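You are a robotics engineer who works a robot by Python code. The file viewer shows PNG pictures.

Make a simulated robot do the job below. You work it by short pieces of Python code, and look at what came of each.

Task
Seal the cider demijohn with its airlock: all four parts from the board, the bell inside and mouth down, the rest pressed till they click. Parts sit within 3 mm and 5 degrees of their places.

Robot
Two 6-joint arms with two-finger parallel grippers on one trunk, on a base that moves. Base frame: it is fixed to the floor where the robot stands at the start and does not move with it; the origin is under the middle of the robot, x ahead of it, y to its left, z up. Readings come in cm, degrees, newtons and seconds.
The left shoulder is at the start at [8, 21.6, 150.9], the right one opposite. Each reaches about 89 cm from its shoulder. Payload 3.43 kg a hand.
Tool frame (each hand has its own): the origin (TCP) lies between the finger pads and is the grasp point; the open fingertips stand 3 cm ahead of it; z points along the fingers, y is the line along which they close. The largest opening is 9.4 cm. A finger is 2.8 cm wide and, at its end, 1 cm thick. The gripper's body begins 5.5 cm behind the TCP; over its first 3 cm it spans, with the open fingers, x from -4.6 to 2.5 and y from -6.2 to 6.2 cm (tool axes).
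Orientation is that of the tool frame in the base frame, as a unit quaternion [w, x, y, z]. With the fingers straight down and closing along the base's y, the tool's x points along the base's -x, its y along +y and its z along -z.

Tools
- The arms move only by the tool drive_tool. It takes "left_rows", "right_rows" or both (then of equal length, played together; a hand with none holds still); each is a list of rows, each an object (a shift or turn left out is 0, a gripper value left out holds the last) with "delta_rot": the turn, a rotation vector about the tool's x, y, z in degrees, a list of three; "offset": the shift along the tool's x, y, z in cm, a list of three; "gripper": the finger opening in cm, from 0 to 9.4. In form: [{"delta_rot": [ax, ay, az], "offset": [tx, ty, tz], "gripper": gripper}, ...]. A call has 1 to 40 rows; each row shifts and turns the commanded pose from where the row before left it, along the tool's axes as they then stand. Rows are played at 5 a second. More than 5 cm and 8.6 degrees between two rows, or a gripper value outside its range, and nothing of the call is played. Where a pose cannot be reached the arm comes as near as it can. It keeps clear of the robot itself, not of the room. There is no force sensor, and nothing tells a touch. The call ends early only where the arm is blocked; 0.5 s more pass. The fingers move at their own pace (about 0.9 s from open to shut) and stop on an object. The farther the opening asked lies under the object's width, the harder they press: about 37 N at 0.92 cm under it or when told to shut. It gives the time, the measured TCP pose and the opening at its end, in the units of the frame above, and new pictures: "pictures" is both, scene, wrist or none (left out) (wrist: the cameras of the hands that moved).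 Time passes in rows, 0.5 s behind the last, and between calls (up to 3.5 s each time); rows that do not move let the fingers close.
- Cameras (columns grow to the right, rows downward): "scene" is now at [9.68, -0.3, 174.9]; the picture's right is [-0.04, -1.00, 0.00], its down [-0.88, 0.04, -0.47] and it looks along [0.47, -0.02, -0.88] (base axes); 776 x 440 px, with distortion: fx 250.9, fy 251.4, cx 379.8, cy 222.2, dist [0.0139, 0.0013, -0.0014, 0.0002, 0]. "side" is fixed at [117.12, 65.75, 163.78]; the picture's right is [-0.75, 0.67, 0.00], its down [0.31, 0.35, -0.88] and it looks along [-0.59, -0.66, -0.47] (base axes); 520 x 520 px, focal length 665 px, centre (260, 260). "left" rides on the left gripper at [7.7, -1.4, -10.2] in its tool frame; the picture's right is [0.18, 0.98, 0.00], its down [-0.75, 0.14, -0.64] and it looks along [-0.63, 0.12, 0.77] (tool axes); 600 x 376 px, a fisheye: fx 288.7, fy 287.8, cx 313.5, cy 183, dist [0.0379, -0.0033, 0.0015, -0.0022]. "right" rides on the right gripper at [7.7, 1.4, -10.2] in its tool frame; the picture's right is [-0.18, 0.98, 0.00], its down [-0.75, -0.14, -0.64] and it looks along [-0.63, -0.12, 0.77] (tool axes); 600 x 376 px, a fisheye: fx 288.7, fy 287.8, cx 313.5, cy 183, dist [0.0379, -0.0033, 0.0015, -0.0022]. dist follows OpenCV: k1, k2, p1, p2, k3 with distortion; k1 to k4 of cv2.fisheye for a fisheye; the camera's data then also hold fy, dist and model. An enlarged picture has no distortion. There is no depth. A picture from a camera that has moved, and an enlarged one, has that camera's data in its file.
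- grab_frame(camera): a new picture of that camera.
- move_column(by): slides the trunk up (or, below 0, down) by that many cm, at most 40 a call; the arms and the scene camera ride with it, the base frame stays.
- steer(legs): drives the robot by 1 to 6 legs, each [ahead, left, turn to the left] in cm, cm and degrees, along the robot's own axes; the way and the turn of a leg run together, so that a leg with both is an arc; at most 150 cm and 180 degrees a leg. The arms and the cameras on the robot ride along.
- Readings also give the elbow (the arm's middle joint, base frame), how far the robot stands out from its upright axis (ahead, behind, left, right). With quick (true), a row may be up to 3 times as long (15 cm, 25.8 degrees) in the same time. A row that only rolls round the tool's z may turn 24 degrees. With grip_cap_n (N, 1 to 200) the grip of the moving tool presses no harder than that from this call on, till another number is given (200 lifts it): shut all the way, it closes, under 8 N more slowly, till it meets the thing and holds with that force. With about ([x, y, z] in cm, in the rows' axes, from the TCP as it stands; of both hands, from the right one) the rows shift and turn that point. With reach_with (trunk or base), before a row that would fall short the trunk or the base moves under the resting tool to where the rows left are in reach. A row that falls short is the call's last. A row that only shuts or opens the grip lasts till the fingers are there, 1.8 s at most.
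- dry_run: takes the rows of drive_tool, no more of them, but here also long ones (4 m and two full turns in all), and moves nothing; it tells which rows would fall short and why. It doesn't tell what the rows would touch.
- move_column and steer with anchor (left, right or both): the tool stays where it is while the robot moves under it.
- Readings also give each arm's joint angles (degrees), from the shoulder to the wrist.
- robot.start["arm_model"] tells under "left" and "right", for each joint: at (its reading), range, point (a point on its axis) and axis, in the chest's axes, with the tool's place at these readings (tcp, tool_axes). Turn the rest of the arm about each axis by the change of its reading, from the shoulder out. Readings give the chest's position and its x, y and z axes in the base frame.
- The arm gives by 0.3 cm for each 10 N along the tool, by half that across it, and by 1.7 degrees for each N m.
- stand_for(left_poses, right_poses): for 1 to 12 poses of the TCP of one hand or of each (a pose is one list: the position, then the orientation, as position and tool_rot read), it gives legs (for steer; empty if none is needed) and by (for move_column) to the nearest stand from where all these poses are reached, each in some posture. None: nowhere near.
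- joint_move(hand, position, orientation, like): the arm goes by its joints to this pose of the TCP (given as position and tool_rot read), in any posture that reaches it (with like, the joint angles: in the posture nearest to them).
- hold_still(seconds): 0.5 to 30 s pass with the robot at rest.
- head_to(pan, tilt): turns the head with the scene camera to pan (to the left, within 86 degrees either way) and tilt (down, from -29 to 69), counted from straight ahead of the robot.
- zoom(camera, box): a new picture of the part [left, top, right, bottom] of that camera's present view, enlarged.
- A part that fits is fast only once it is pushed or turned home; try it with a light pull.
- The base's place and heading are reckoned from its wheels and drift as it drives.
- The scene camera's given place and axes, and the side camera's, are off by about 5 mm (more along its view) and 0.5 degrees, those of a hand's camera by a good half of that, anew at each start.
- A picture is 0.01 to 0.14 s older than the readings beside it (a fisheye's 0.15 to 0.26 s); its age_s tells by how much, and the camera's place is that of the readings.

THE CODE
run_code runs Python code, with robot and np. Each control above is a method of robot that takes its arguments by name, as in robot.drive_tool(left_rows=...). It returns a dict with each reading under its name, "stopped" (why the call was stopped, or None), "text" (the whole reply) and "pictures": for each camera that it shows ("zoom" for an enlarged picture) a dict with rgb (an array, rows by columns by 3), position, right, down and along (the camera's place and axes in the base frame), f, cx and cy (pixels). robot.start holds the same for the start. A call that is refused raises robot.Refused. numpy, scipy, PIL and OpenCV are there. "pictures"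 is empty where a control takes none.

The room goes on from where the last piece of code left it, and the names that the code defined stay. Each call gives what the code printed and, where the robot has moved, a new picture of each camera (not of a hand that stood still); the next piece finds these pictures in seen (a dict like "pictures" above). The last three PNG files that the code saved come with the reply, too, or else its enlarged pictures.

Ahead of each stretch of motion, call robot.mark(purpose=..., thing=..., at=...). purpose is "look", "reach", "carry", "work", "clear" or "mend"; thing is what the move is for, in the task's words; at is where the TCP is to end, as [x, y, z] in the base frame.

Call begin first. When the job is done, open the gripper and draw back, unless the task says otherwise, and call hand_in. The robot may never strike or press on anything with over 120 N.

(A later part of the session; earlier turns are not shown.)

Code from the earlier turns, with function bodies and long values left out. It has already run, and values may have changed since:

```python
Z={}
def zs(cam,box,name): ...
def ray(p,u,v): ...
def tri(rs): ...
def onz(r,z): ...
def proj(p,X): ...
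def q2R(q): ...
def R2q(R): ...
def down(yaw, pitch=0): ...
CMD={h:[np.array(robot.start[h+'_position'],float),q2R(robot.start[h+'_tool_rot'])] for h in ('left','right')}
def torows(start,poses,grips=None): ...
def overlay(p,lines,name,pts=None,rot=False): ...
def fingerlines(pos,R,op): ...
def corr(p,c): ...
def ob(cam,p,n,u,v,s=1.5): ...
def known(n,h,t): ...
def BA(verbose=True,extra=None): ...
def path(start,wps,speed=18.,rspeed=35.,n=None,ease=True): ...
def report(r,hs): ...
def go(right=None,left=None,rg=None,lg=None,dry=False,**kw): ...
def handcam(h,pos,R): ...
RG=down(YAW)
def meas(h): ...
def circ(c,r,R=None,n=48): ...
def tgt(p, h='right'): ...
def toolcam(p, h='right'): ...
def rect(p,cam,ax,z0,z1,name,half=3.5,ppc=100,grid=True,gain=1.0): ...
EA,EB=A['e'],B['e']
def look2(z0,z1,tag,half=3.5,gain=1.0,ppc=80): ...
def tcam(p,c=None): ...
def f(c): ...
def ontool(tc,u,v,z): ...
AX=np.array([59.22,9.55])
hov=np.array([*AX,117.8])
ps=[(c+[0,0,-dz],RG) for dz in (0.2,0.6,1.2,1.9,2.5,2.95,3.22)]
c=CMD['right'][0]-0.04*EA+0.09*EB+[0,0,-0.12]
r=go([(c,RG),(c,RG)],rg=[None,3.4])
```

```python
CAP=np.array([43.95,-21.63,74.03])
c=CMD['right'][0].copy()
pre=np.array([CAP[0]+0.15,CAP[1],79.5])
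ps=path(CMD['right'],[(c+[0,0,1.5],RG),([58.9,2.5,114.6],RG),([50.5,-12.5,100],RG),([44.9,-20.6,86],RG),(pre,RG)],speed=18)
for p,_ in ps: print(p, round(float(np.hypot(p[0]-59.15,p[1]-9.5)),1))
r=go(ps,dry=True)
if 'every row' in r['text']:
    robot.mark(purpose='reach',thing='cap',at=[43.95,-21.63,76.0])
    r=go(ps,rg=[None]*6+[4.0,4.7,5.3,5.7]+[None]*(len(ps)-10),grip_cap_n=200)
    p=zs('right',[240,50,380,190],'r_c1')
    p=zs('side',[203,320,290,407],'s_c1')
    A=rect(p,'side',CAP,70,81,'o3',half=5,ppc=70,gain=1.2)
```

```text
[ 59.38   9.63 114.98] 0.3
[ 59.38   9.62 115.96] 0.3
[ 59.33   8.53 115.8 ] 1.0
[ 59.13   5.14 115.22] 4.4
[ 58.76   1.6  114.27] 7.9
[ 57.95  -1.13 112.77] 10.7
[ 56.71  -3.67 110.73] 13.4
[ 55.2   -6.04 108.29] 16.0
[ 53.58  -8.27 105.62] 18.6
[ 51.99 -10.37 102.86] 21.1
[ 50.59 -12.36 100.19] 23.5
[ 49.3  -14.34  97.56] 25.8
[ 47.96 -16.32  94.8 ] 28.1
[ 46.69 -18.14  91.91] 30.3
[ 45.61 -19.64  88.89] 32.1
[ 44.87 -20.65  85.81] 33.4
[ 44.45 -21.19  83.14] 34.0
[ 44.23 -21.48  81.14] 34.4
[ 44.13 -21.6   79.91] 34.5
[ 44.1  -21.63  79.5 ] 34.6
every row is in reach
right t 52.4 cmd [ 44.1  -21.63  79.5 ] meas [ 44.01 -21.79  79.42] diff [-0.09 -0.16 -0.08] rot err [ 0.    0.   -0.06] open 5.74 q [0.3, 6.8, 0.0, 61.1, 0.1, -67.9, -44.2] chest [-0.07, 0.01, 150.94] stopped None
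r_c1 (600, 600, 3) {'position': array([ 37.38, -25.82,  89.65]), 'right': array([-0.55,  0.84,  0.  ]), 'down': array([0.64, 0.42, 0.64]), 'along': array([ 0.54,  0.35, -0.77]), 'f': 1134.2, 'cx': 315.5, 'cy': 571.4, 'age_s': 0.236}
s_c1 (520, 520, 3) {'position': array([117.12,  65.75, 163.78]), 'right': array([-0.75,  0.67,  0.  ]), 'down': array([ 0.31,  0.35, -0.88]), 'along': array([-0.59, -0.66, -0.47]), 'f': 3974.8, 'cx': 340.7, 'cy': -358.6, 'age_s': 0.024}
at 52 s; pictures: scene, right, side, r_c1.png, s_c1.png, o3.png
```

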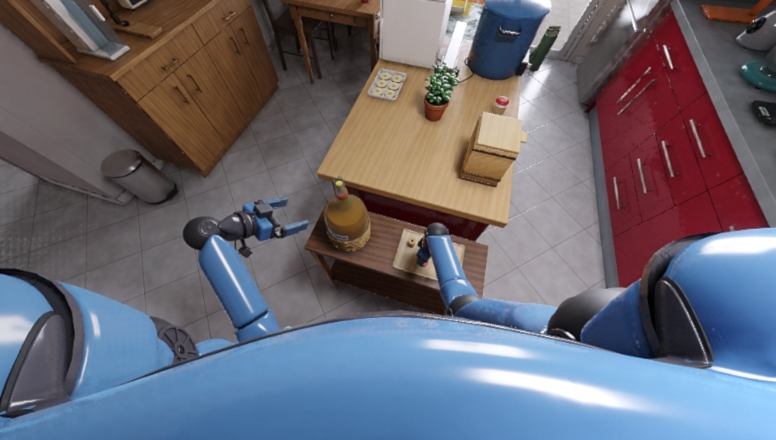

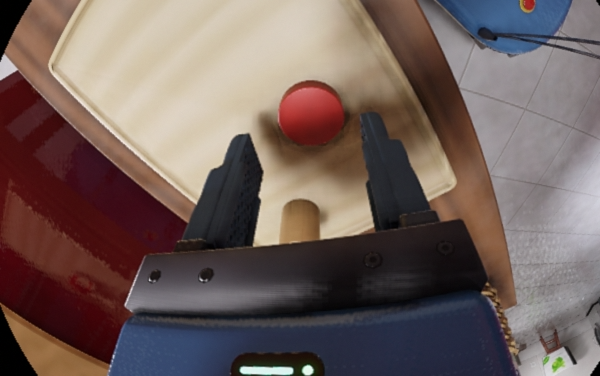

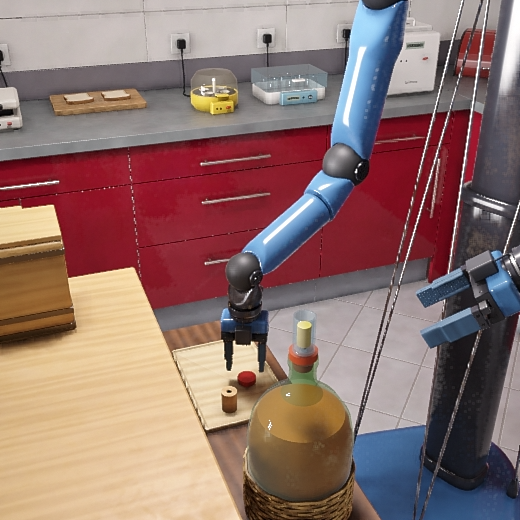

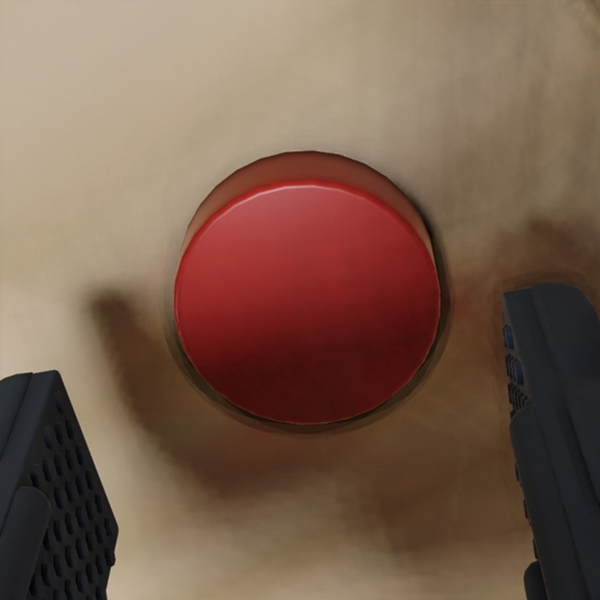

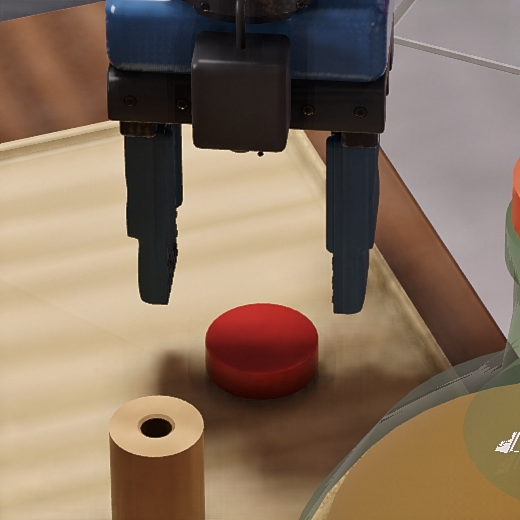

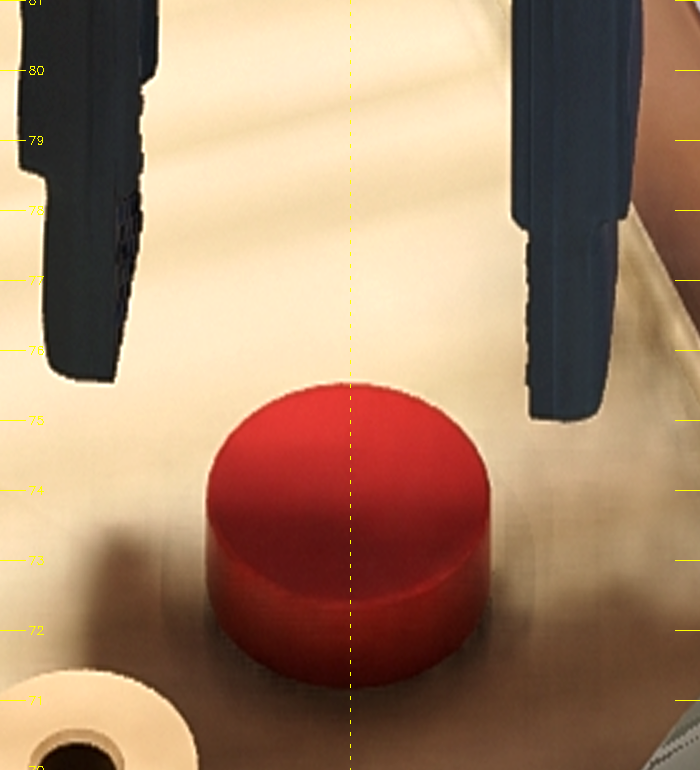

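```python
tc=tcam(Z['r_c1']);zt=79.42-74.0
pts=np.array([ontool(tc,u,v,zt) for u,v in [(174,303),(440,303),(307,424),(307,181)]]);b=pts.mean(0);b[0]=(pts[2,0]+pts[3,0])/2;print(pts,b)
t=CMD['right'][0]+RG.apply([np.clip(b[0]-0.1,-.4,.4),0.23,3.33])
ps=path(CMD['right'],[(t,RG)],n=4)
r=go(ps+[ps[-1]],rg=[5.3,5.0,None,None,0.0])
p=zs('right',[240,70,380,210],'r_c2')
p=zs('side',[203,320,290,407],'s_c2')
A=rect(p,'side',CAP,70,79,'o3',half=5,ppc=70,gain=1.3)
```

```text
[[ 0.86 -1.73  5.42]
 [ 0.09  2.31  5.42]
 [-1.69 -0.13  5.42]
 [ 2.35  0.65  5.42]] [0.33 0.28 5.42]
right t 54.7 cmd [ 43.78 -21.62  76.17] meas [ 43.68 -21.95  76.13] diff [-0.1  -0.33 -0.04] rot err [ 0.06  0.15 -0.06] open 3.94 q [0.4, 10.3, 0.0, 49.4, 0.1, -59.8, -44.4] chest [-0.06, -0.0, 150.94] stopped None
r_c2 (600, 600, 3) {'position': array([ 37.02, -26.12,  86.33]), 'right': array([-0.55,  0.84,  0.  ]), 'down': array([0.64, 0.42, 0.64]), 'along': array([ 0.54,  0.35, -0.77]), 'f': 1157.8, 'cx': 315.3, 'cy': 487.3, 'age_s': 0.206}
s_c2 (520, 520, 3) {'position': array([117.12,  65.75, 163.78]), 'right': array([-0.75,  0.67,  0.  ]), 'down': array([ 0.31,  0.35, -0.88]), 'along': array([-0.59, -0.66, -0.47]), 'f': 3974.8, 'cx': 340.7, 'cy': -358.6, 'age_s': 0.027}
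at 55 s; pictures: scene, right, side, r_c2.png, s_c2.png, o3.png
```

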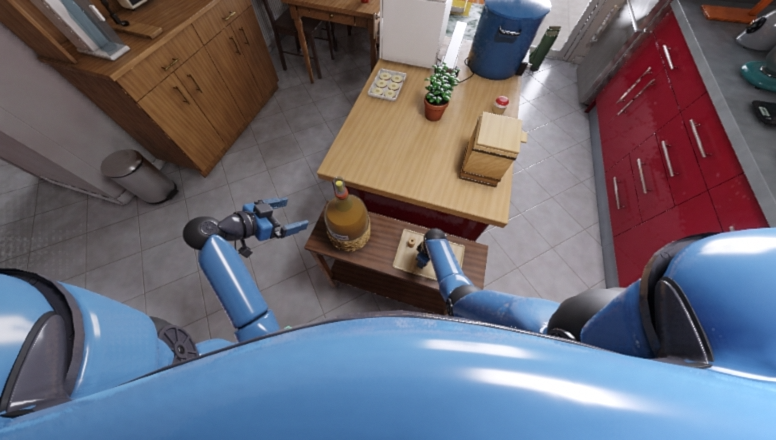

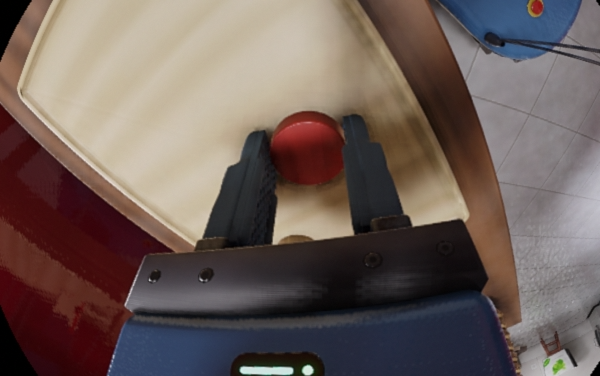

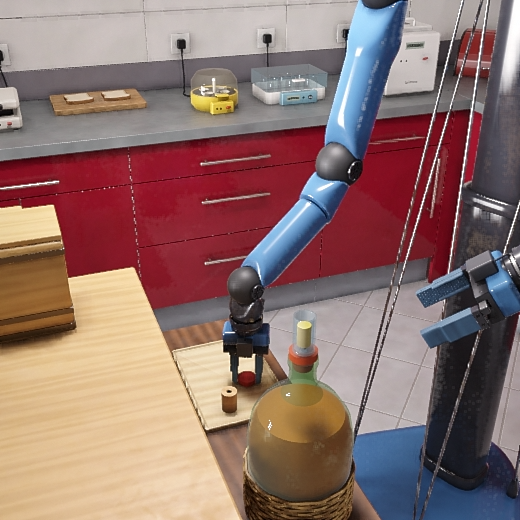

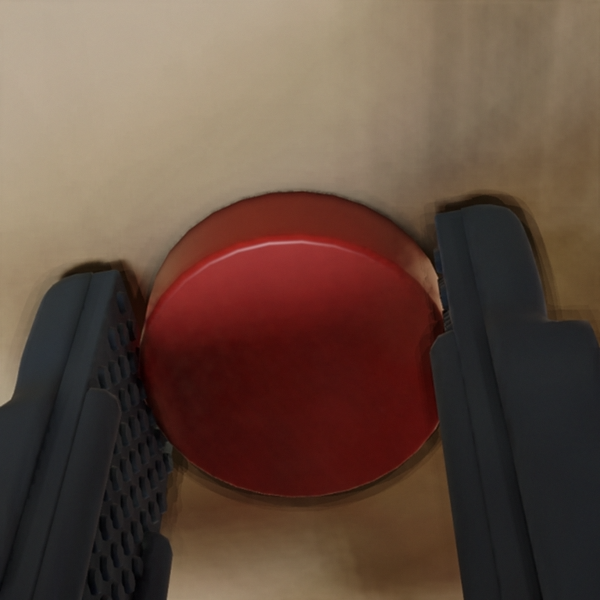

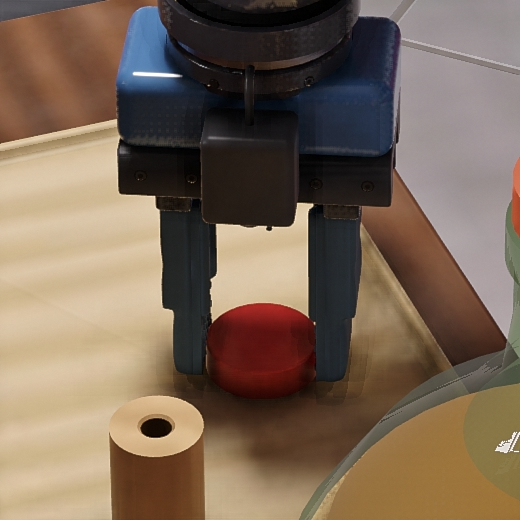

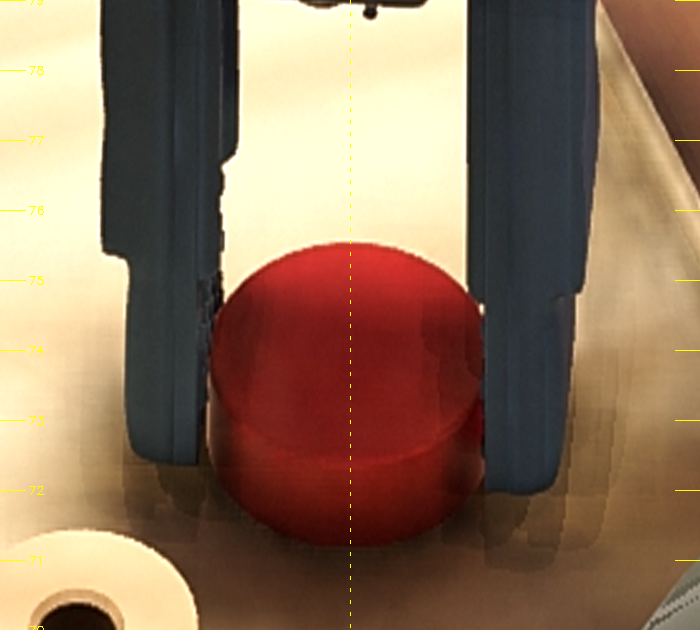

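```python
hov=np.array([59.33,9.62,115.4])
c=CMD['right'][0]
ps=path(CMD['right'],[(c+[0,0,5],RG),([50.5,-13.5,100],RG),([58.8,-1.5,112.5],RG),([59.6,4.3,115.4],RG),(hov,RG)],speed=19)
for p,_ in ps: print(p, round(float(np.hypot(p[0]-59.15,p[1]-9.5)),1))
r=go(ps,dry=True)
if 'every row' in r['text']:
    robot.mark(purpose='carry',thing='cap',at=[59.15,9.55,113.7])
    r=go(ps)
    o=look2(107,116,'c1',half=3.3,ppc=110,gain=1.15)
```

```text
[ 43.78 -21.62  76.6 ] 34.7
[ 43.78 -21.62  77.89] 34.7
[ 43.78 -21.62  79.99] 34.7
[ 43.85 -21.54  82.79] 34.6
[ 44.45 -20.84  86.19] 33.7
[ 45.53 -19.58  89.57] 32.1
[ 46.92 -17.93  92.84] 30.0
[ 48.45 -16.07  95.96] 27.7
[ 49.95 -14.2   98.9 ] 25.4
[ 51.41 -12.39 101.66] 23.2
[ 53.2  -10.39 104.3 ] 20.8
[ 55.12  -8.16 106.83] 18.1
[ 56.9   -5.73 109.18] 15.4
[ 58.28  -3.12 111.34] 12.7
[ 59.06  -0.29 113.35] 9.8
[ 59.55   2.99 115.18] 6.5
[ 59.59   5.78 115.4 ] 3.7
[ 59.49   7.88 115.4 ] 1.7
[ 59.38   9.18 115.4 ] 0.4
[ 59.33   9.62 115.4 ] 0.2
every row is in reach
right t 59.1 cmd [ 59.33   9.62 115.4 ] meas [ 58.99   9.6  115.35] diff [-0.34 -0.02 -0.05] rot err [ 0.06  0.15 -0.06] open 3.94 q [-31.3, 46.2, 0.0, 64.1, 0.1, -110.3, -12.5] chest [-0.06, 0.02, 150.94] stopped None
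at 59 s; pictures: scene, right, side, v_c1.png
```

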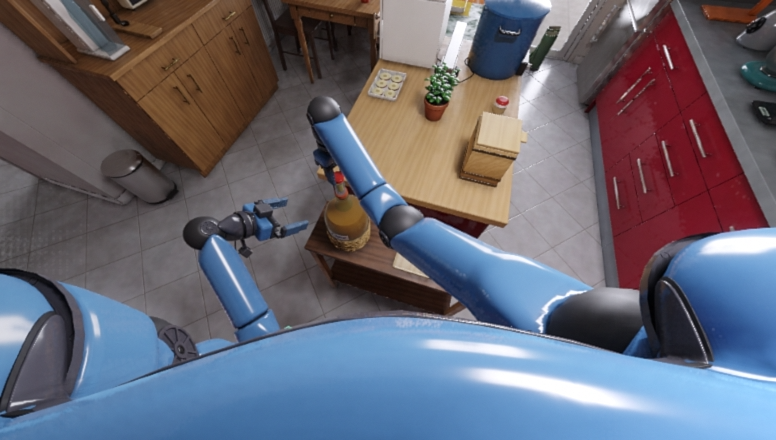

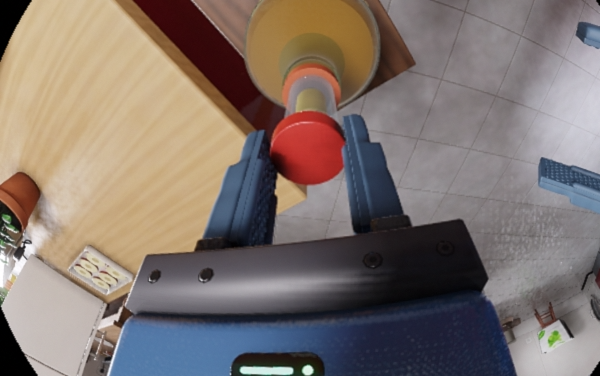

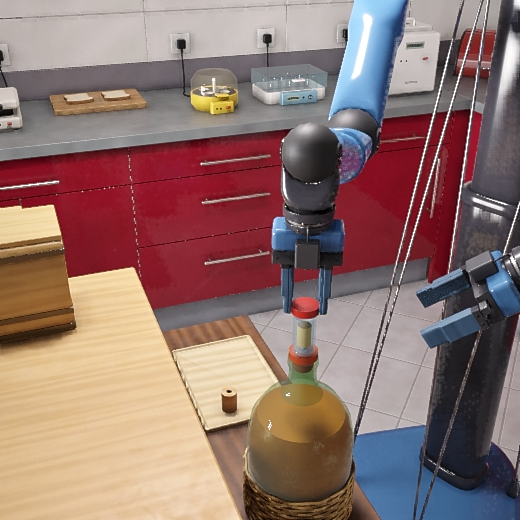

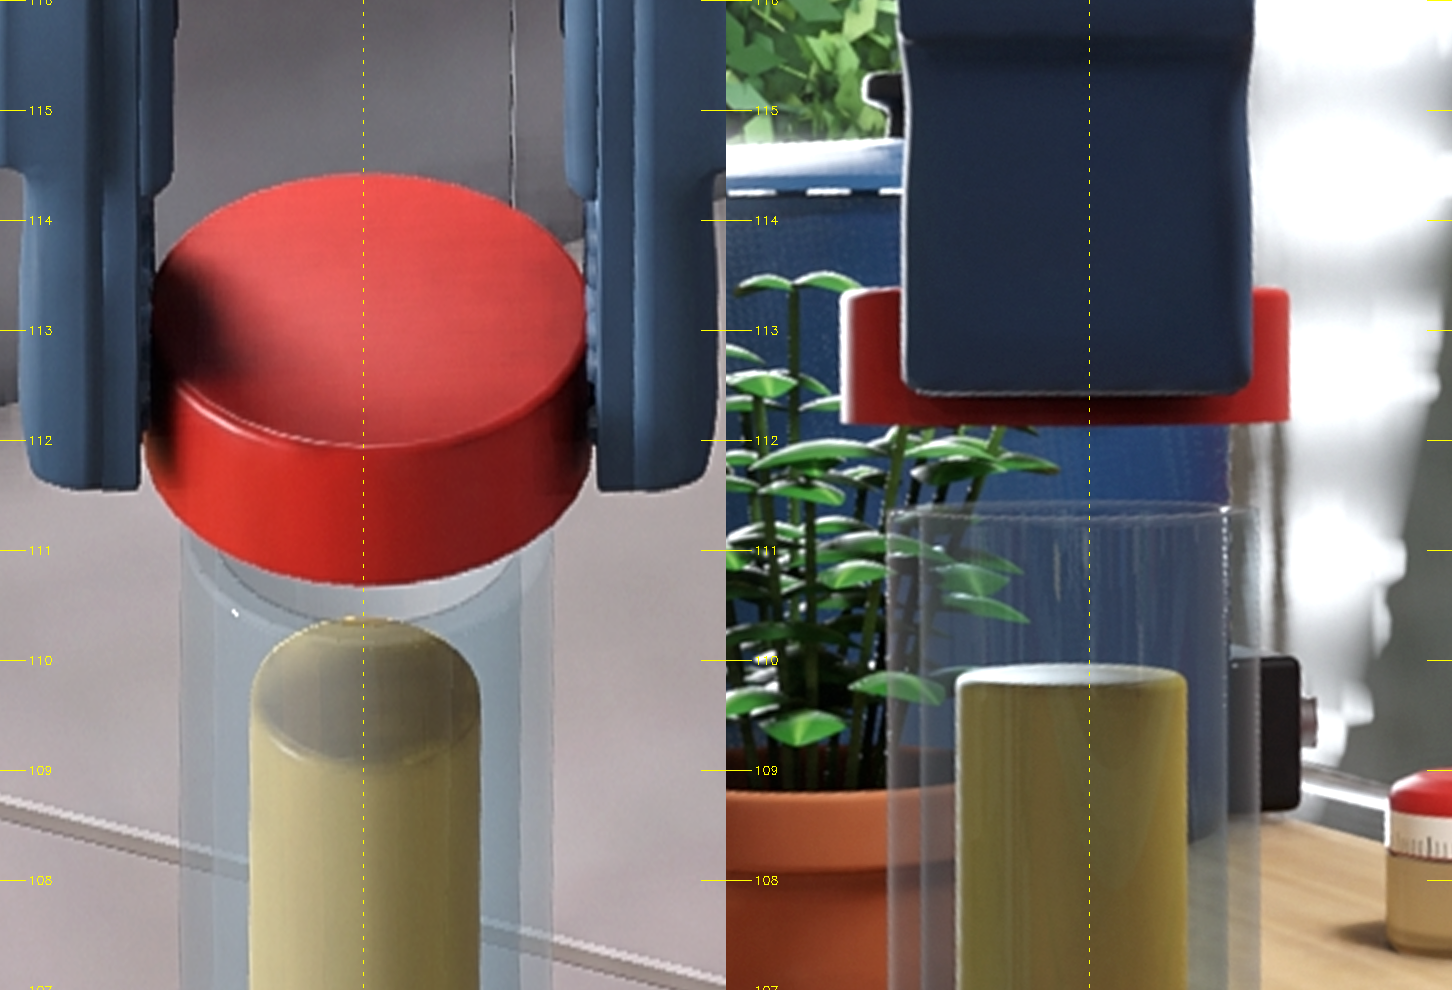

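```python
c=CMD['right'][0]-0.03*EA+0.15*EB
ps=[(c+[0,0,-dz],RG) for dz in (0.2,0.45,0.65)]
r=go(ps)
o=look2(107,116,'c2',half=3.3,ppc=110,gain=1.15)
```

```text
right t 60.0 cmd [ 59.24   9.49 114.75] meas [ 59.2    9.37 114.75] diff [-0.04 -0.12  0.  ] rot err [ 0.06  0.15 -0.06] open 3.94 q [-31.2, 45.8, 0.0, 63.5, 0.1, -109.3, -12.7] chest [-0.05, 0.01, 150.94] stopped None
at 60 s; pictures: scene, right, side, v_c2.png
```

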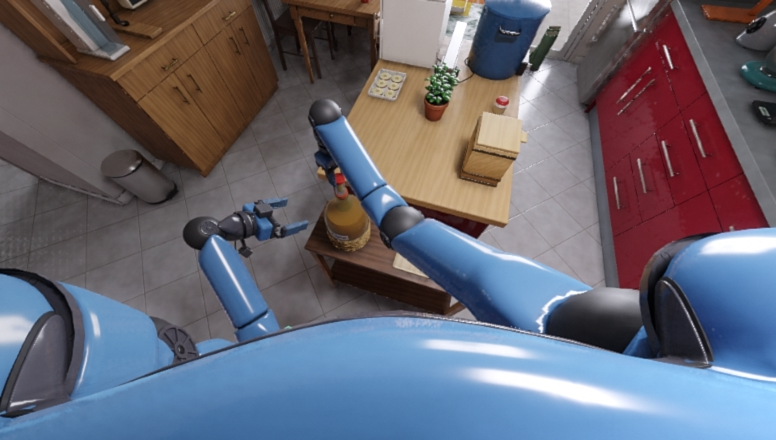

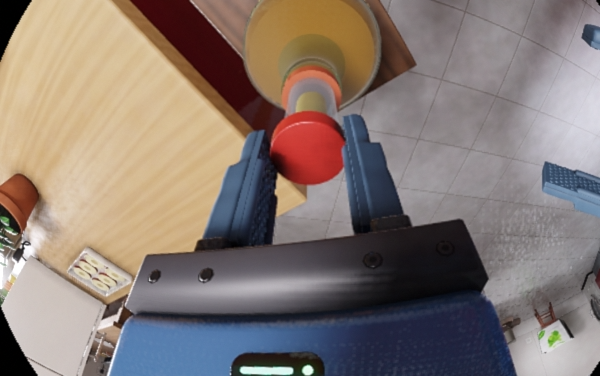

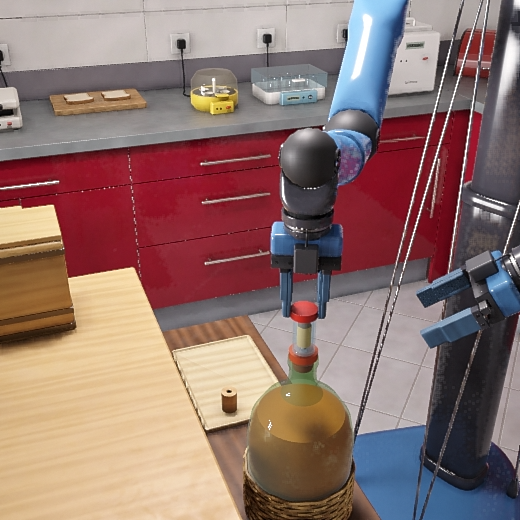

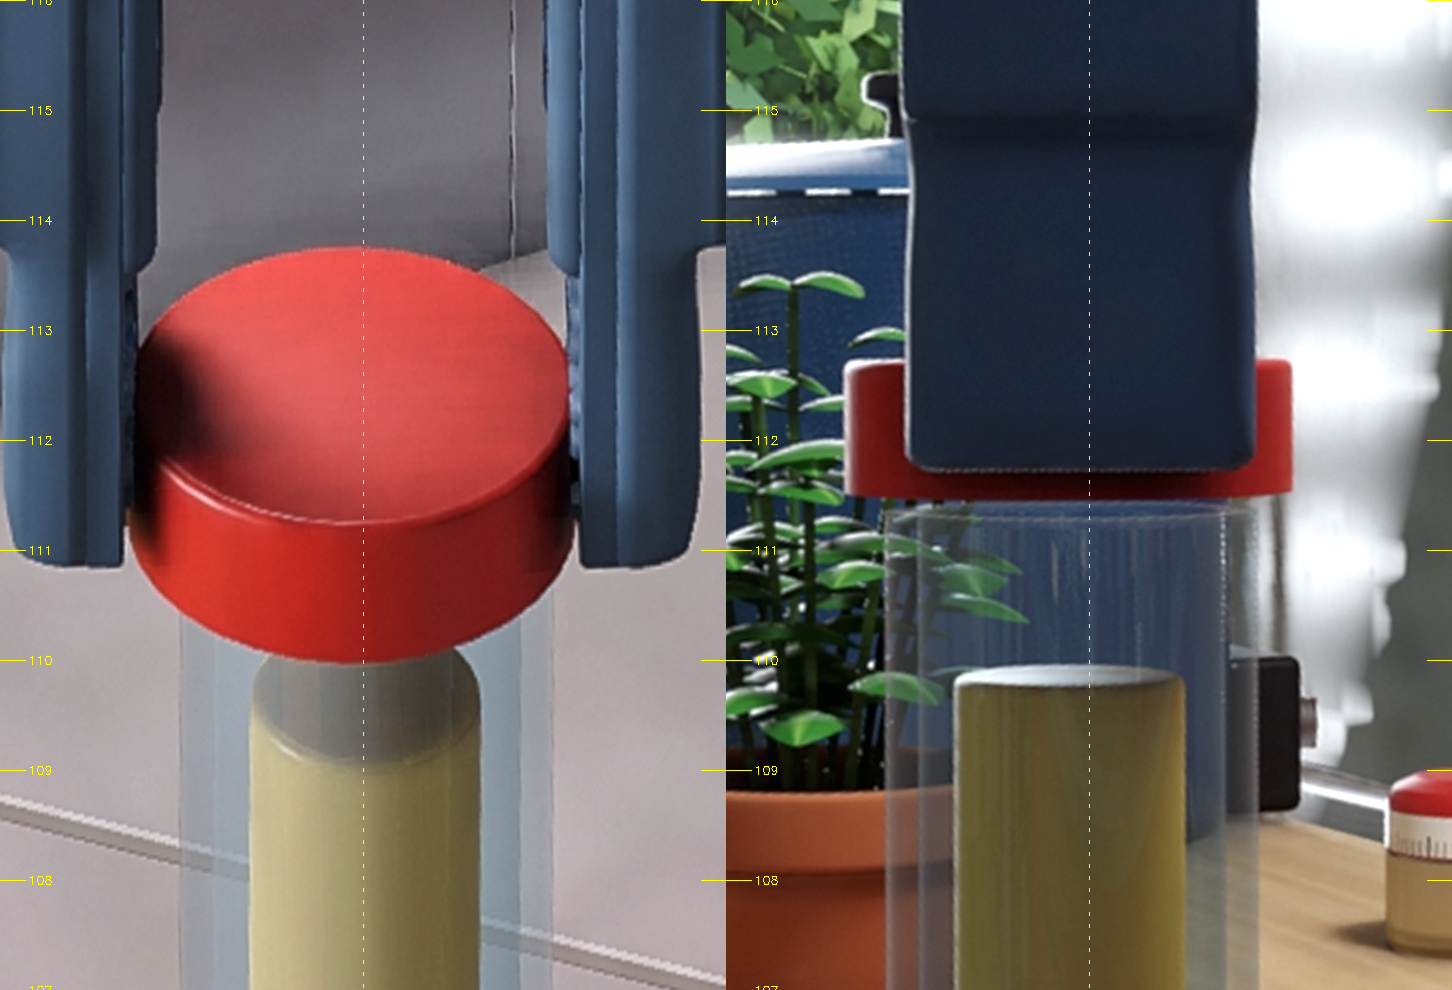

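```python
c=CMD['right'][0]+0.13*EA+0.03*EB
ps=[(c+[0,0,-dz],RG) for dz in (0.0,0.1,0.3)]
r=go(ps)
o=look2(107,116,'c3',half=3.3,ppc=110,gain=1.15)
```

```text
right t 61.1 cmd [ 59.13   9.57 114.45] meas [ 58.96   9.55 114.29] diff [-0.17 -0.02 -0.16] rot err [ 0.06  0.15 -0.06] open 3.94 q [-31.4, 45.5, 0.0, 63.4, 0.1, -109.0, -12.5] chest [-0.06, 0.01, 150.94] stopped None
at 61 s; pictures: scene, side, v_c3.png
```

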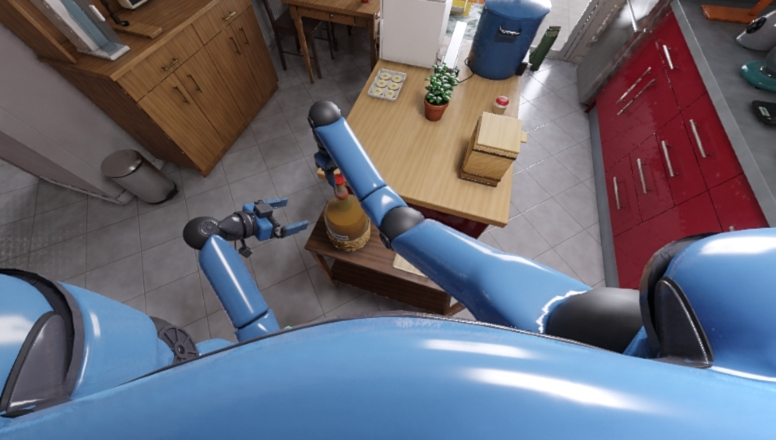

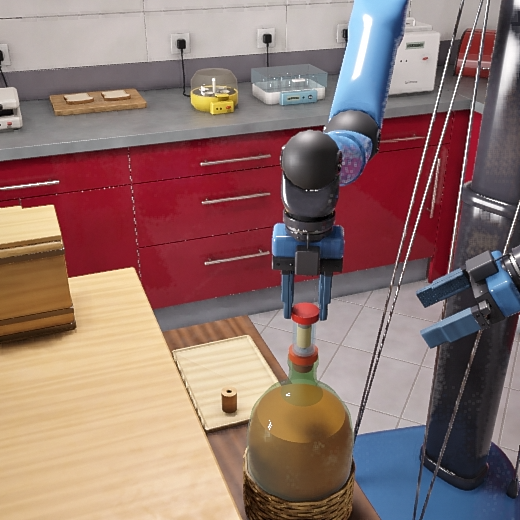

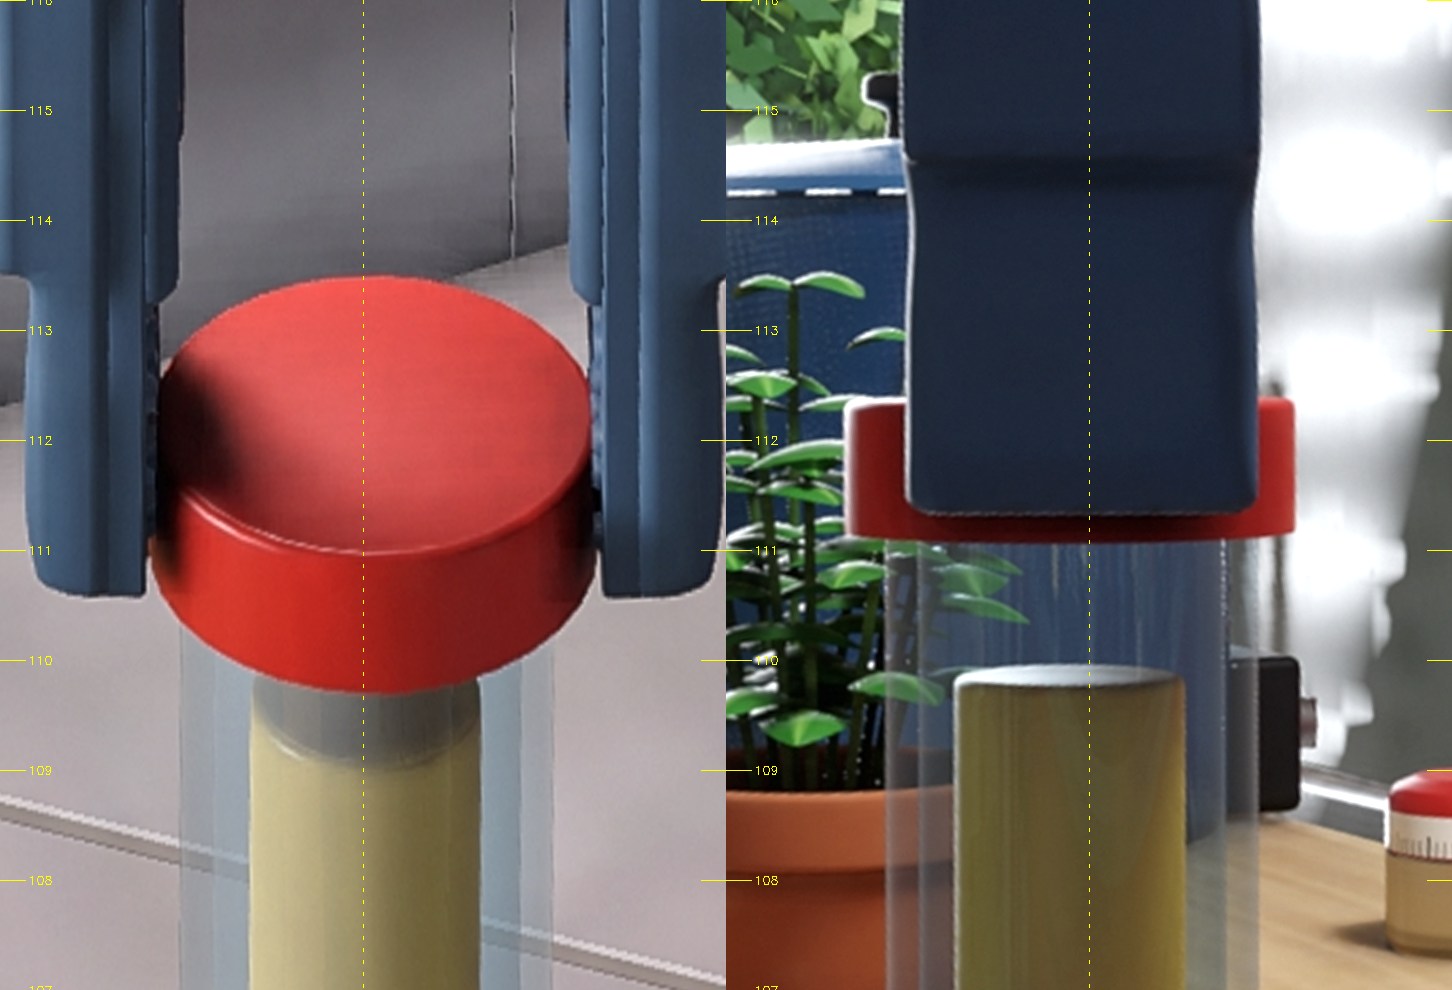

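```python
robot.mark(purpose='work',thing='cap',at=[59.05,9.55,113.5])
c0=CMD['right'][0]-0.04*EA
ps=[(c0+[0,0,-dz],RG) for dz in (0.25,0.5,0.75)]
r=go(ps)
o=look2(101,114,'c4',half=3,ppc=95,gain=1.15)
```

```text
right t 62.0 cmd [ 59.16   9.54 113.7 ] meas [ 59.03   9.44 113.76] diff [-0.13 -0.1   0.06] rot err [ 0.11  0.04 -0.06] open 3.94 q [-31.2, 45.3, 0.0, 62.7, 0.1, -108.0, -12.6] chest [-0.1, 0.01, 150.95] stopped None
at 62 s; pictures: scene, right, side, v_c4.png
```

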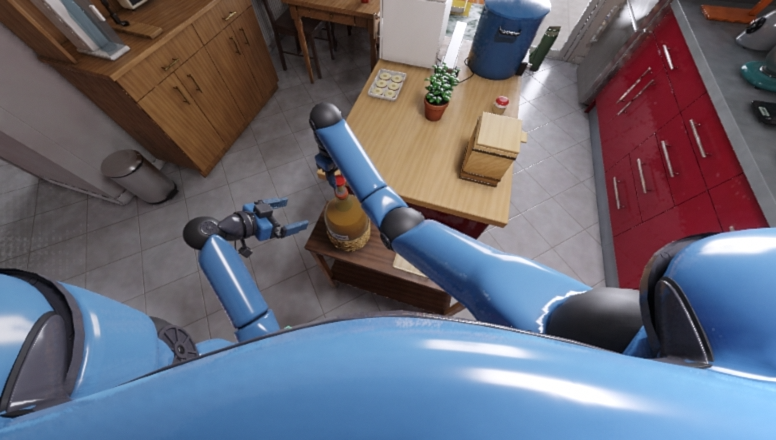

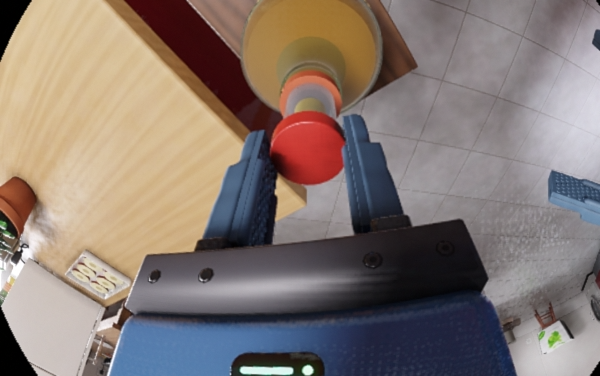

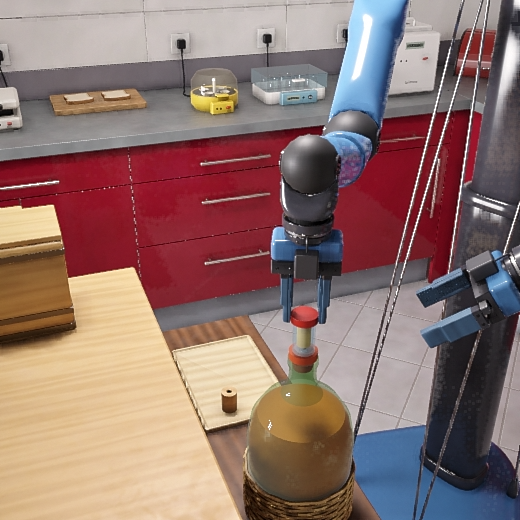

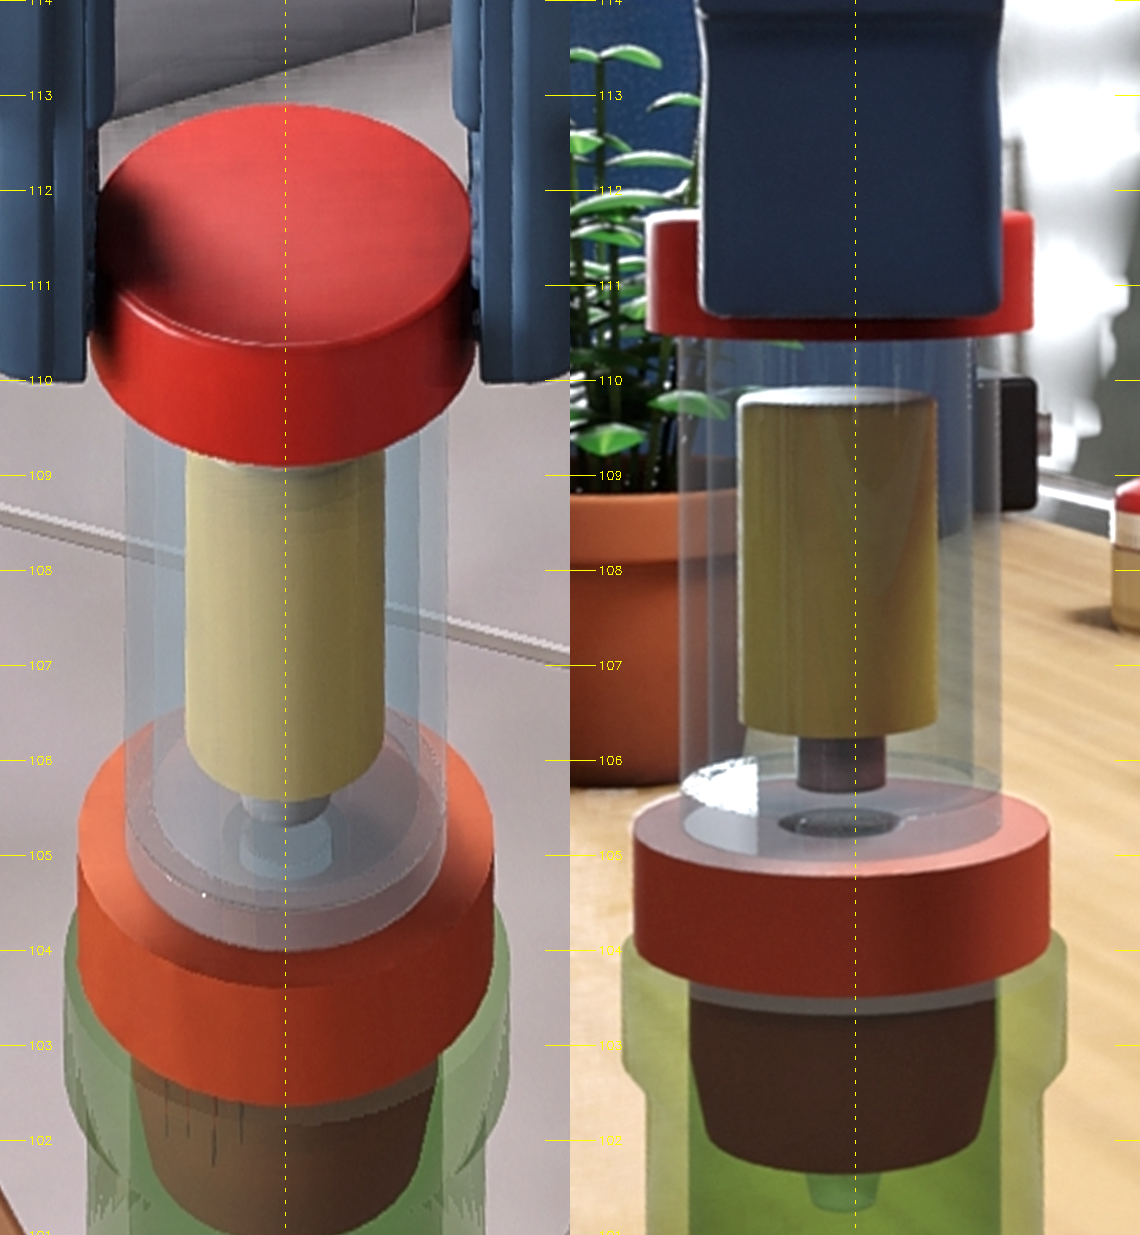

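```python
c0=CMD['right'][0].copy()
ps=[(c0+[0,0,-dz],RG) for dz in (0.3,0.6,0.85,1.05,1.05,1.05)]
r=go(ps)
o=look2(101,114,'c5',half=3,ppc=95,gain=1.15)
```

```text
right t 63.3 cmd [ 59.16   9.54 112.65] meas [ 59.1    9.5  113.52] diff [-0.06 -0.04  0.87] rot err [ 0.19 -0.17 -0.1 ] open 3.94 q [-31.3, 45.4, 0.0, 62.0, 0.1, -107.1, -12.6] chest [-0.24, -0.05, 150.91] stopped None
at 63 s; pictures: scene, side, v_c5.png
```

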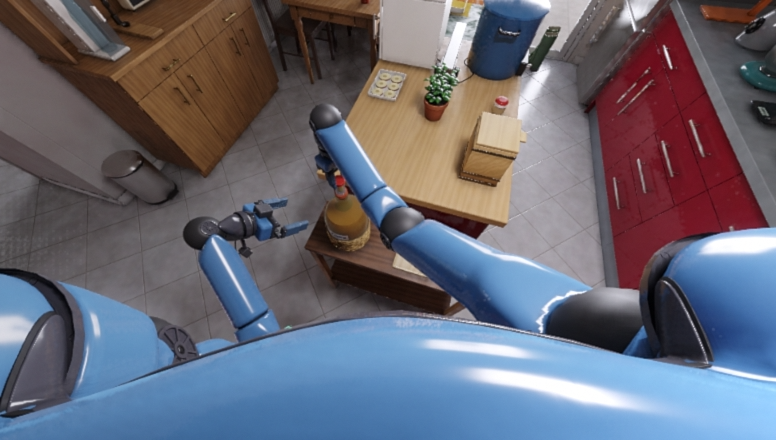

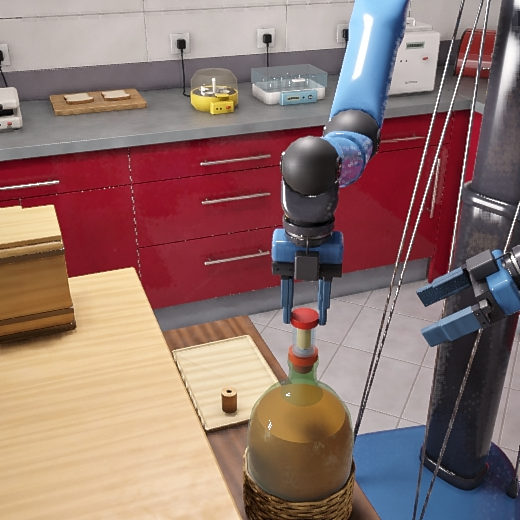

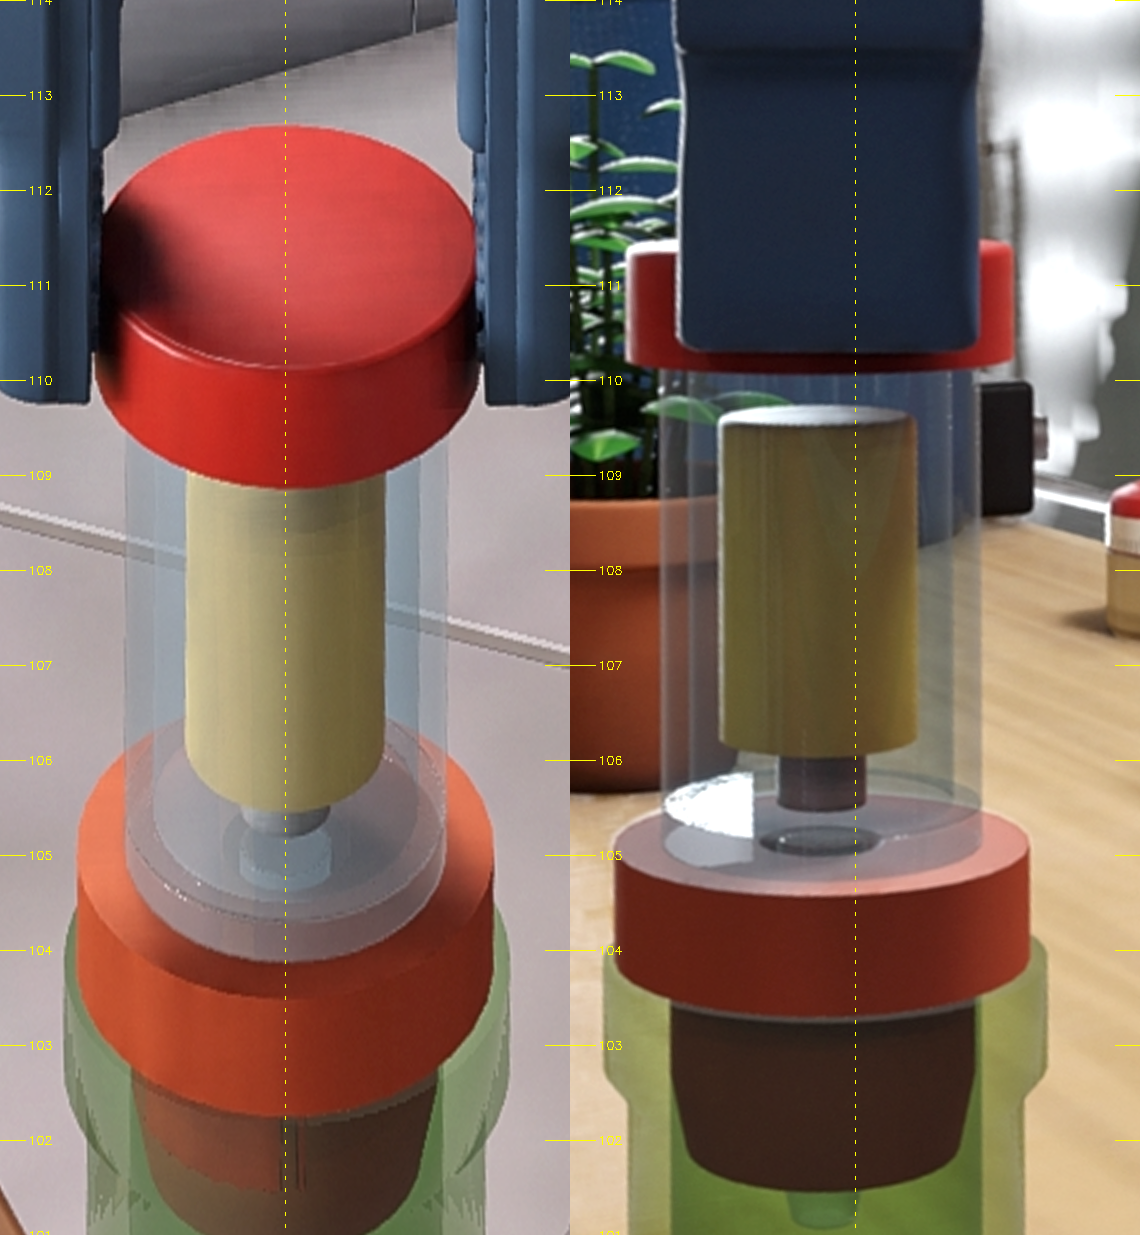

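```python
ps=[(np.array([c0[0],c0[1],z]),RG) for z in (113.1,113.5,113.7,113.82,113.82,113.82)]
r=go(ps)
o=look2(101,114,'c6',half=3,ppc=95,gain=1.15)
```

```text
right t 64.6 cmd [ 59.16   9.54 113.82] meas [ 59.     9.61 113.62] diff [-0.16  0.07 -0.2 ] rot err [ 0.06  0.15 -0.06] open 3.94 q [-31.3, 45.3, 0.0, 62.8, 0.1, -108.1, -12.5] chest [-0.11, 0.13, 150.74] stopped None
at 65 s; pictures: scene, side, v_c6.png
```

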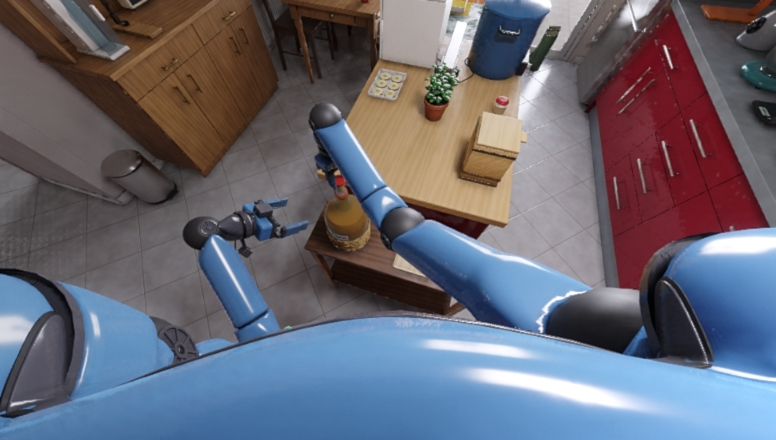

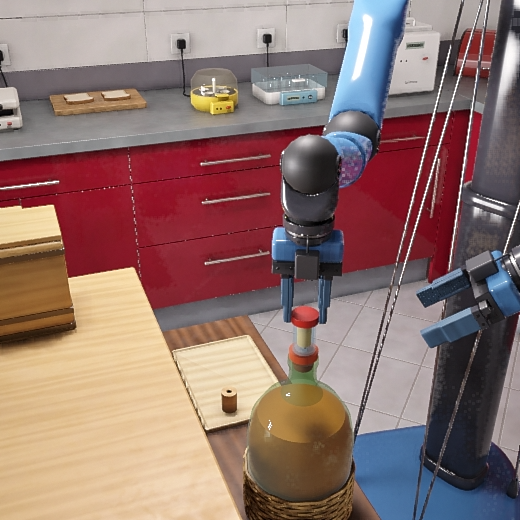

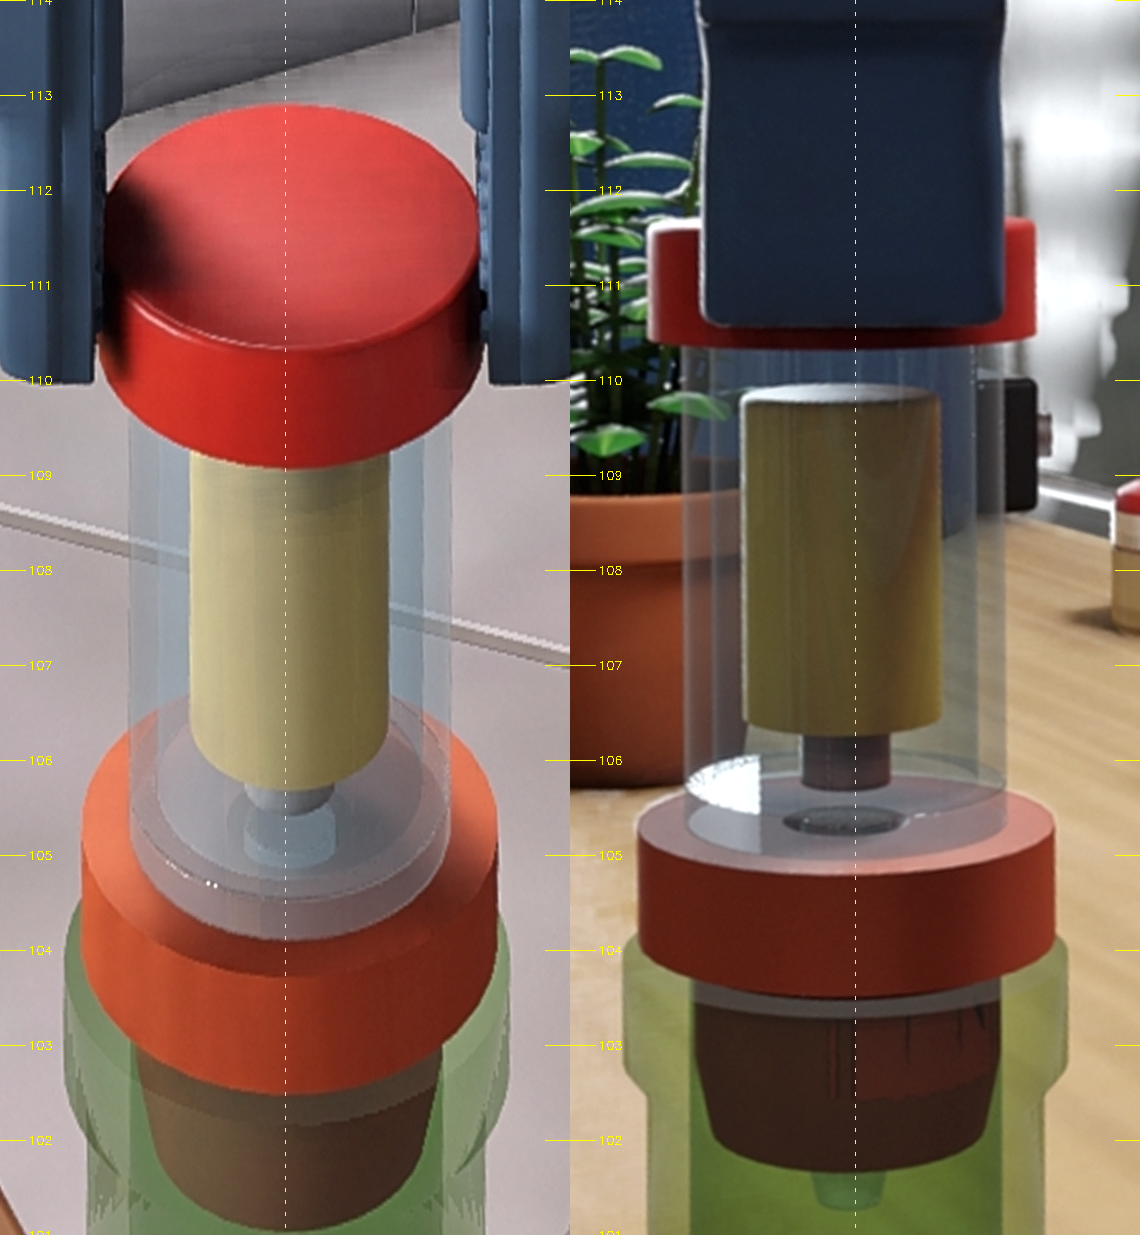

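```python
robot.mark(purpose='mend',thing='bung',at=[59.05,9.55,113.55])
c=CMD['right'][0].copy()
ps=path(CMD['right'],[(np.array([c[0]+0.02,c[1],116.9]),RG)],n=5)
r=go(ps)
o=look2(102,116,'c7',half=3,ppc=90,gain=1.15)
```

```text
right t 65.9 cmd [ 59.18   9.54 116.9 ] meas [ 59.08   9.46 116.83] diff [-0.1  -0.08 -0.07] rot err [ 0.06  0.15 -0.06] open 3.94 q [-31.2, 46.9, 0.0, 65.3, 0.1, -112.2, -12.6] chest [-0.12, 0.12, 150.74] stopped None
at 66 s; pictures: scene, right, side, v_c7.png
```

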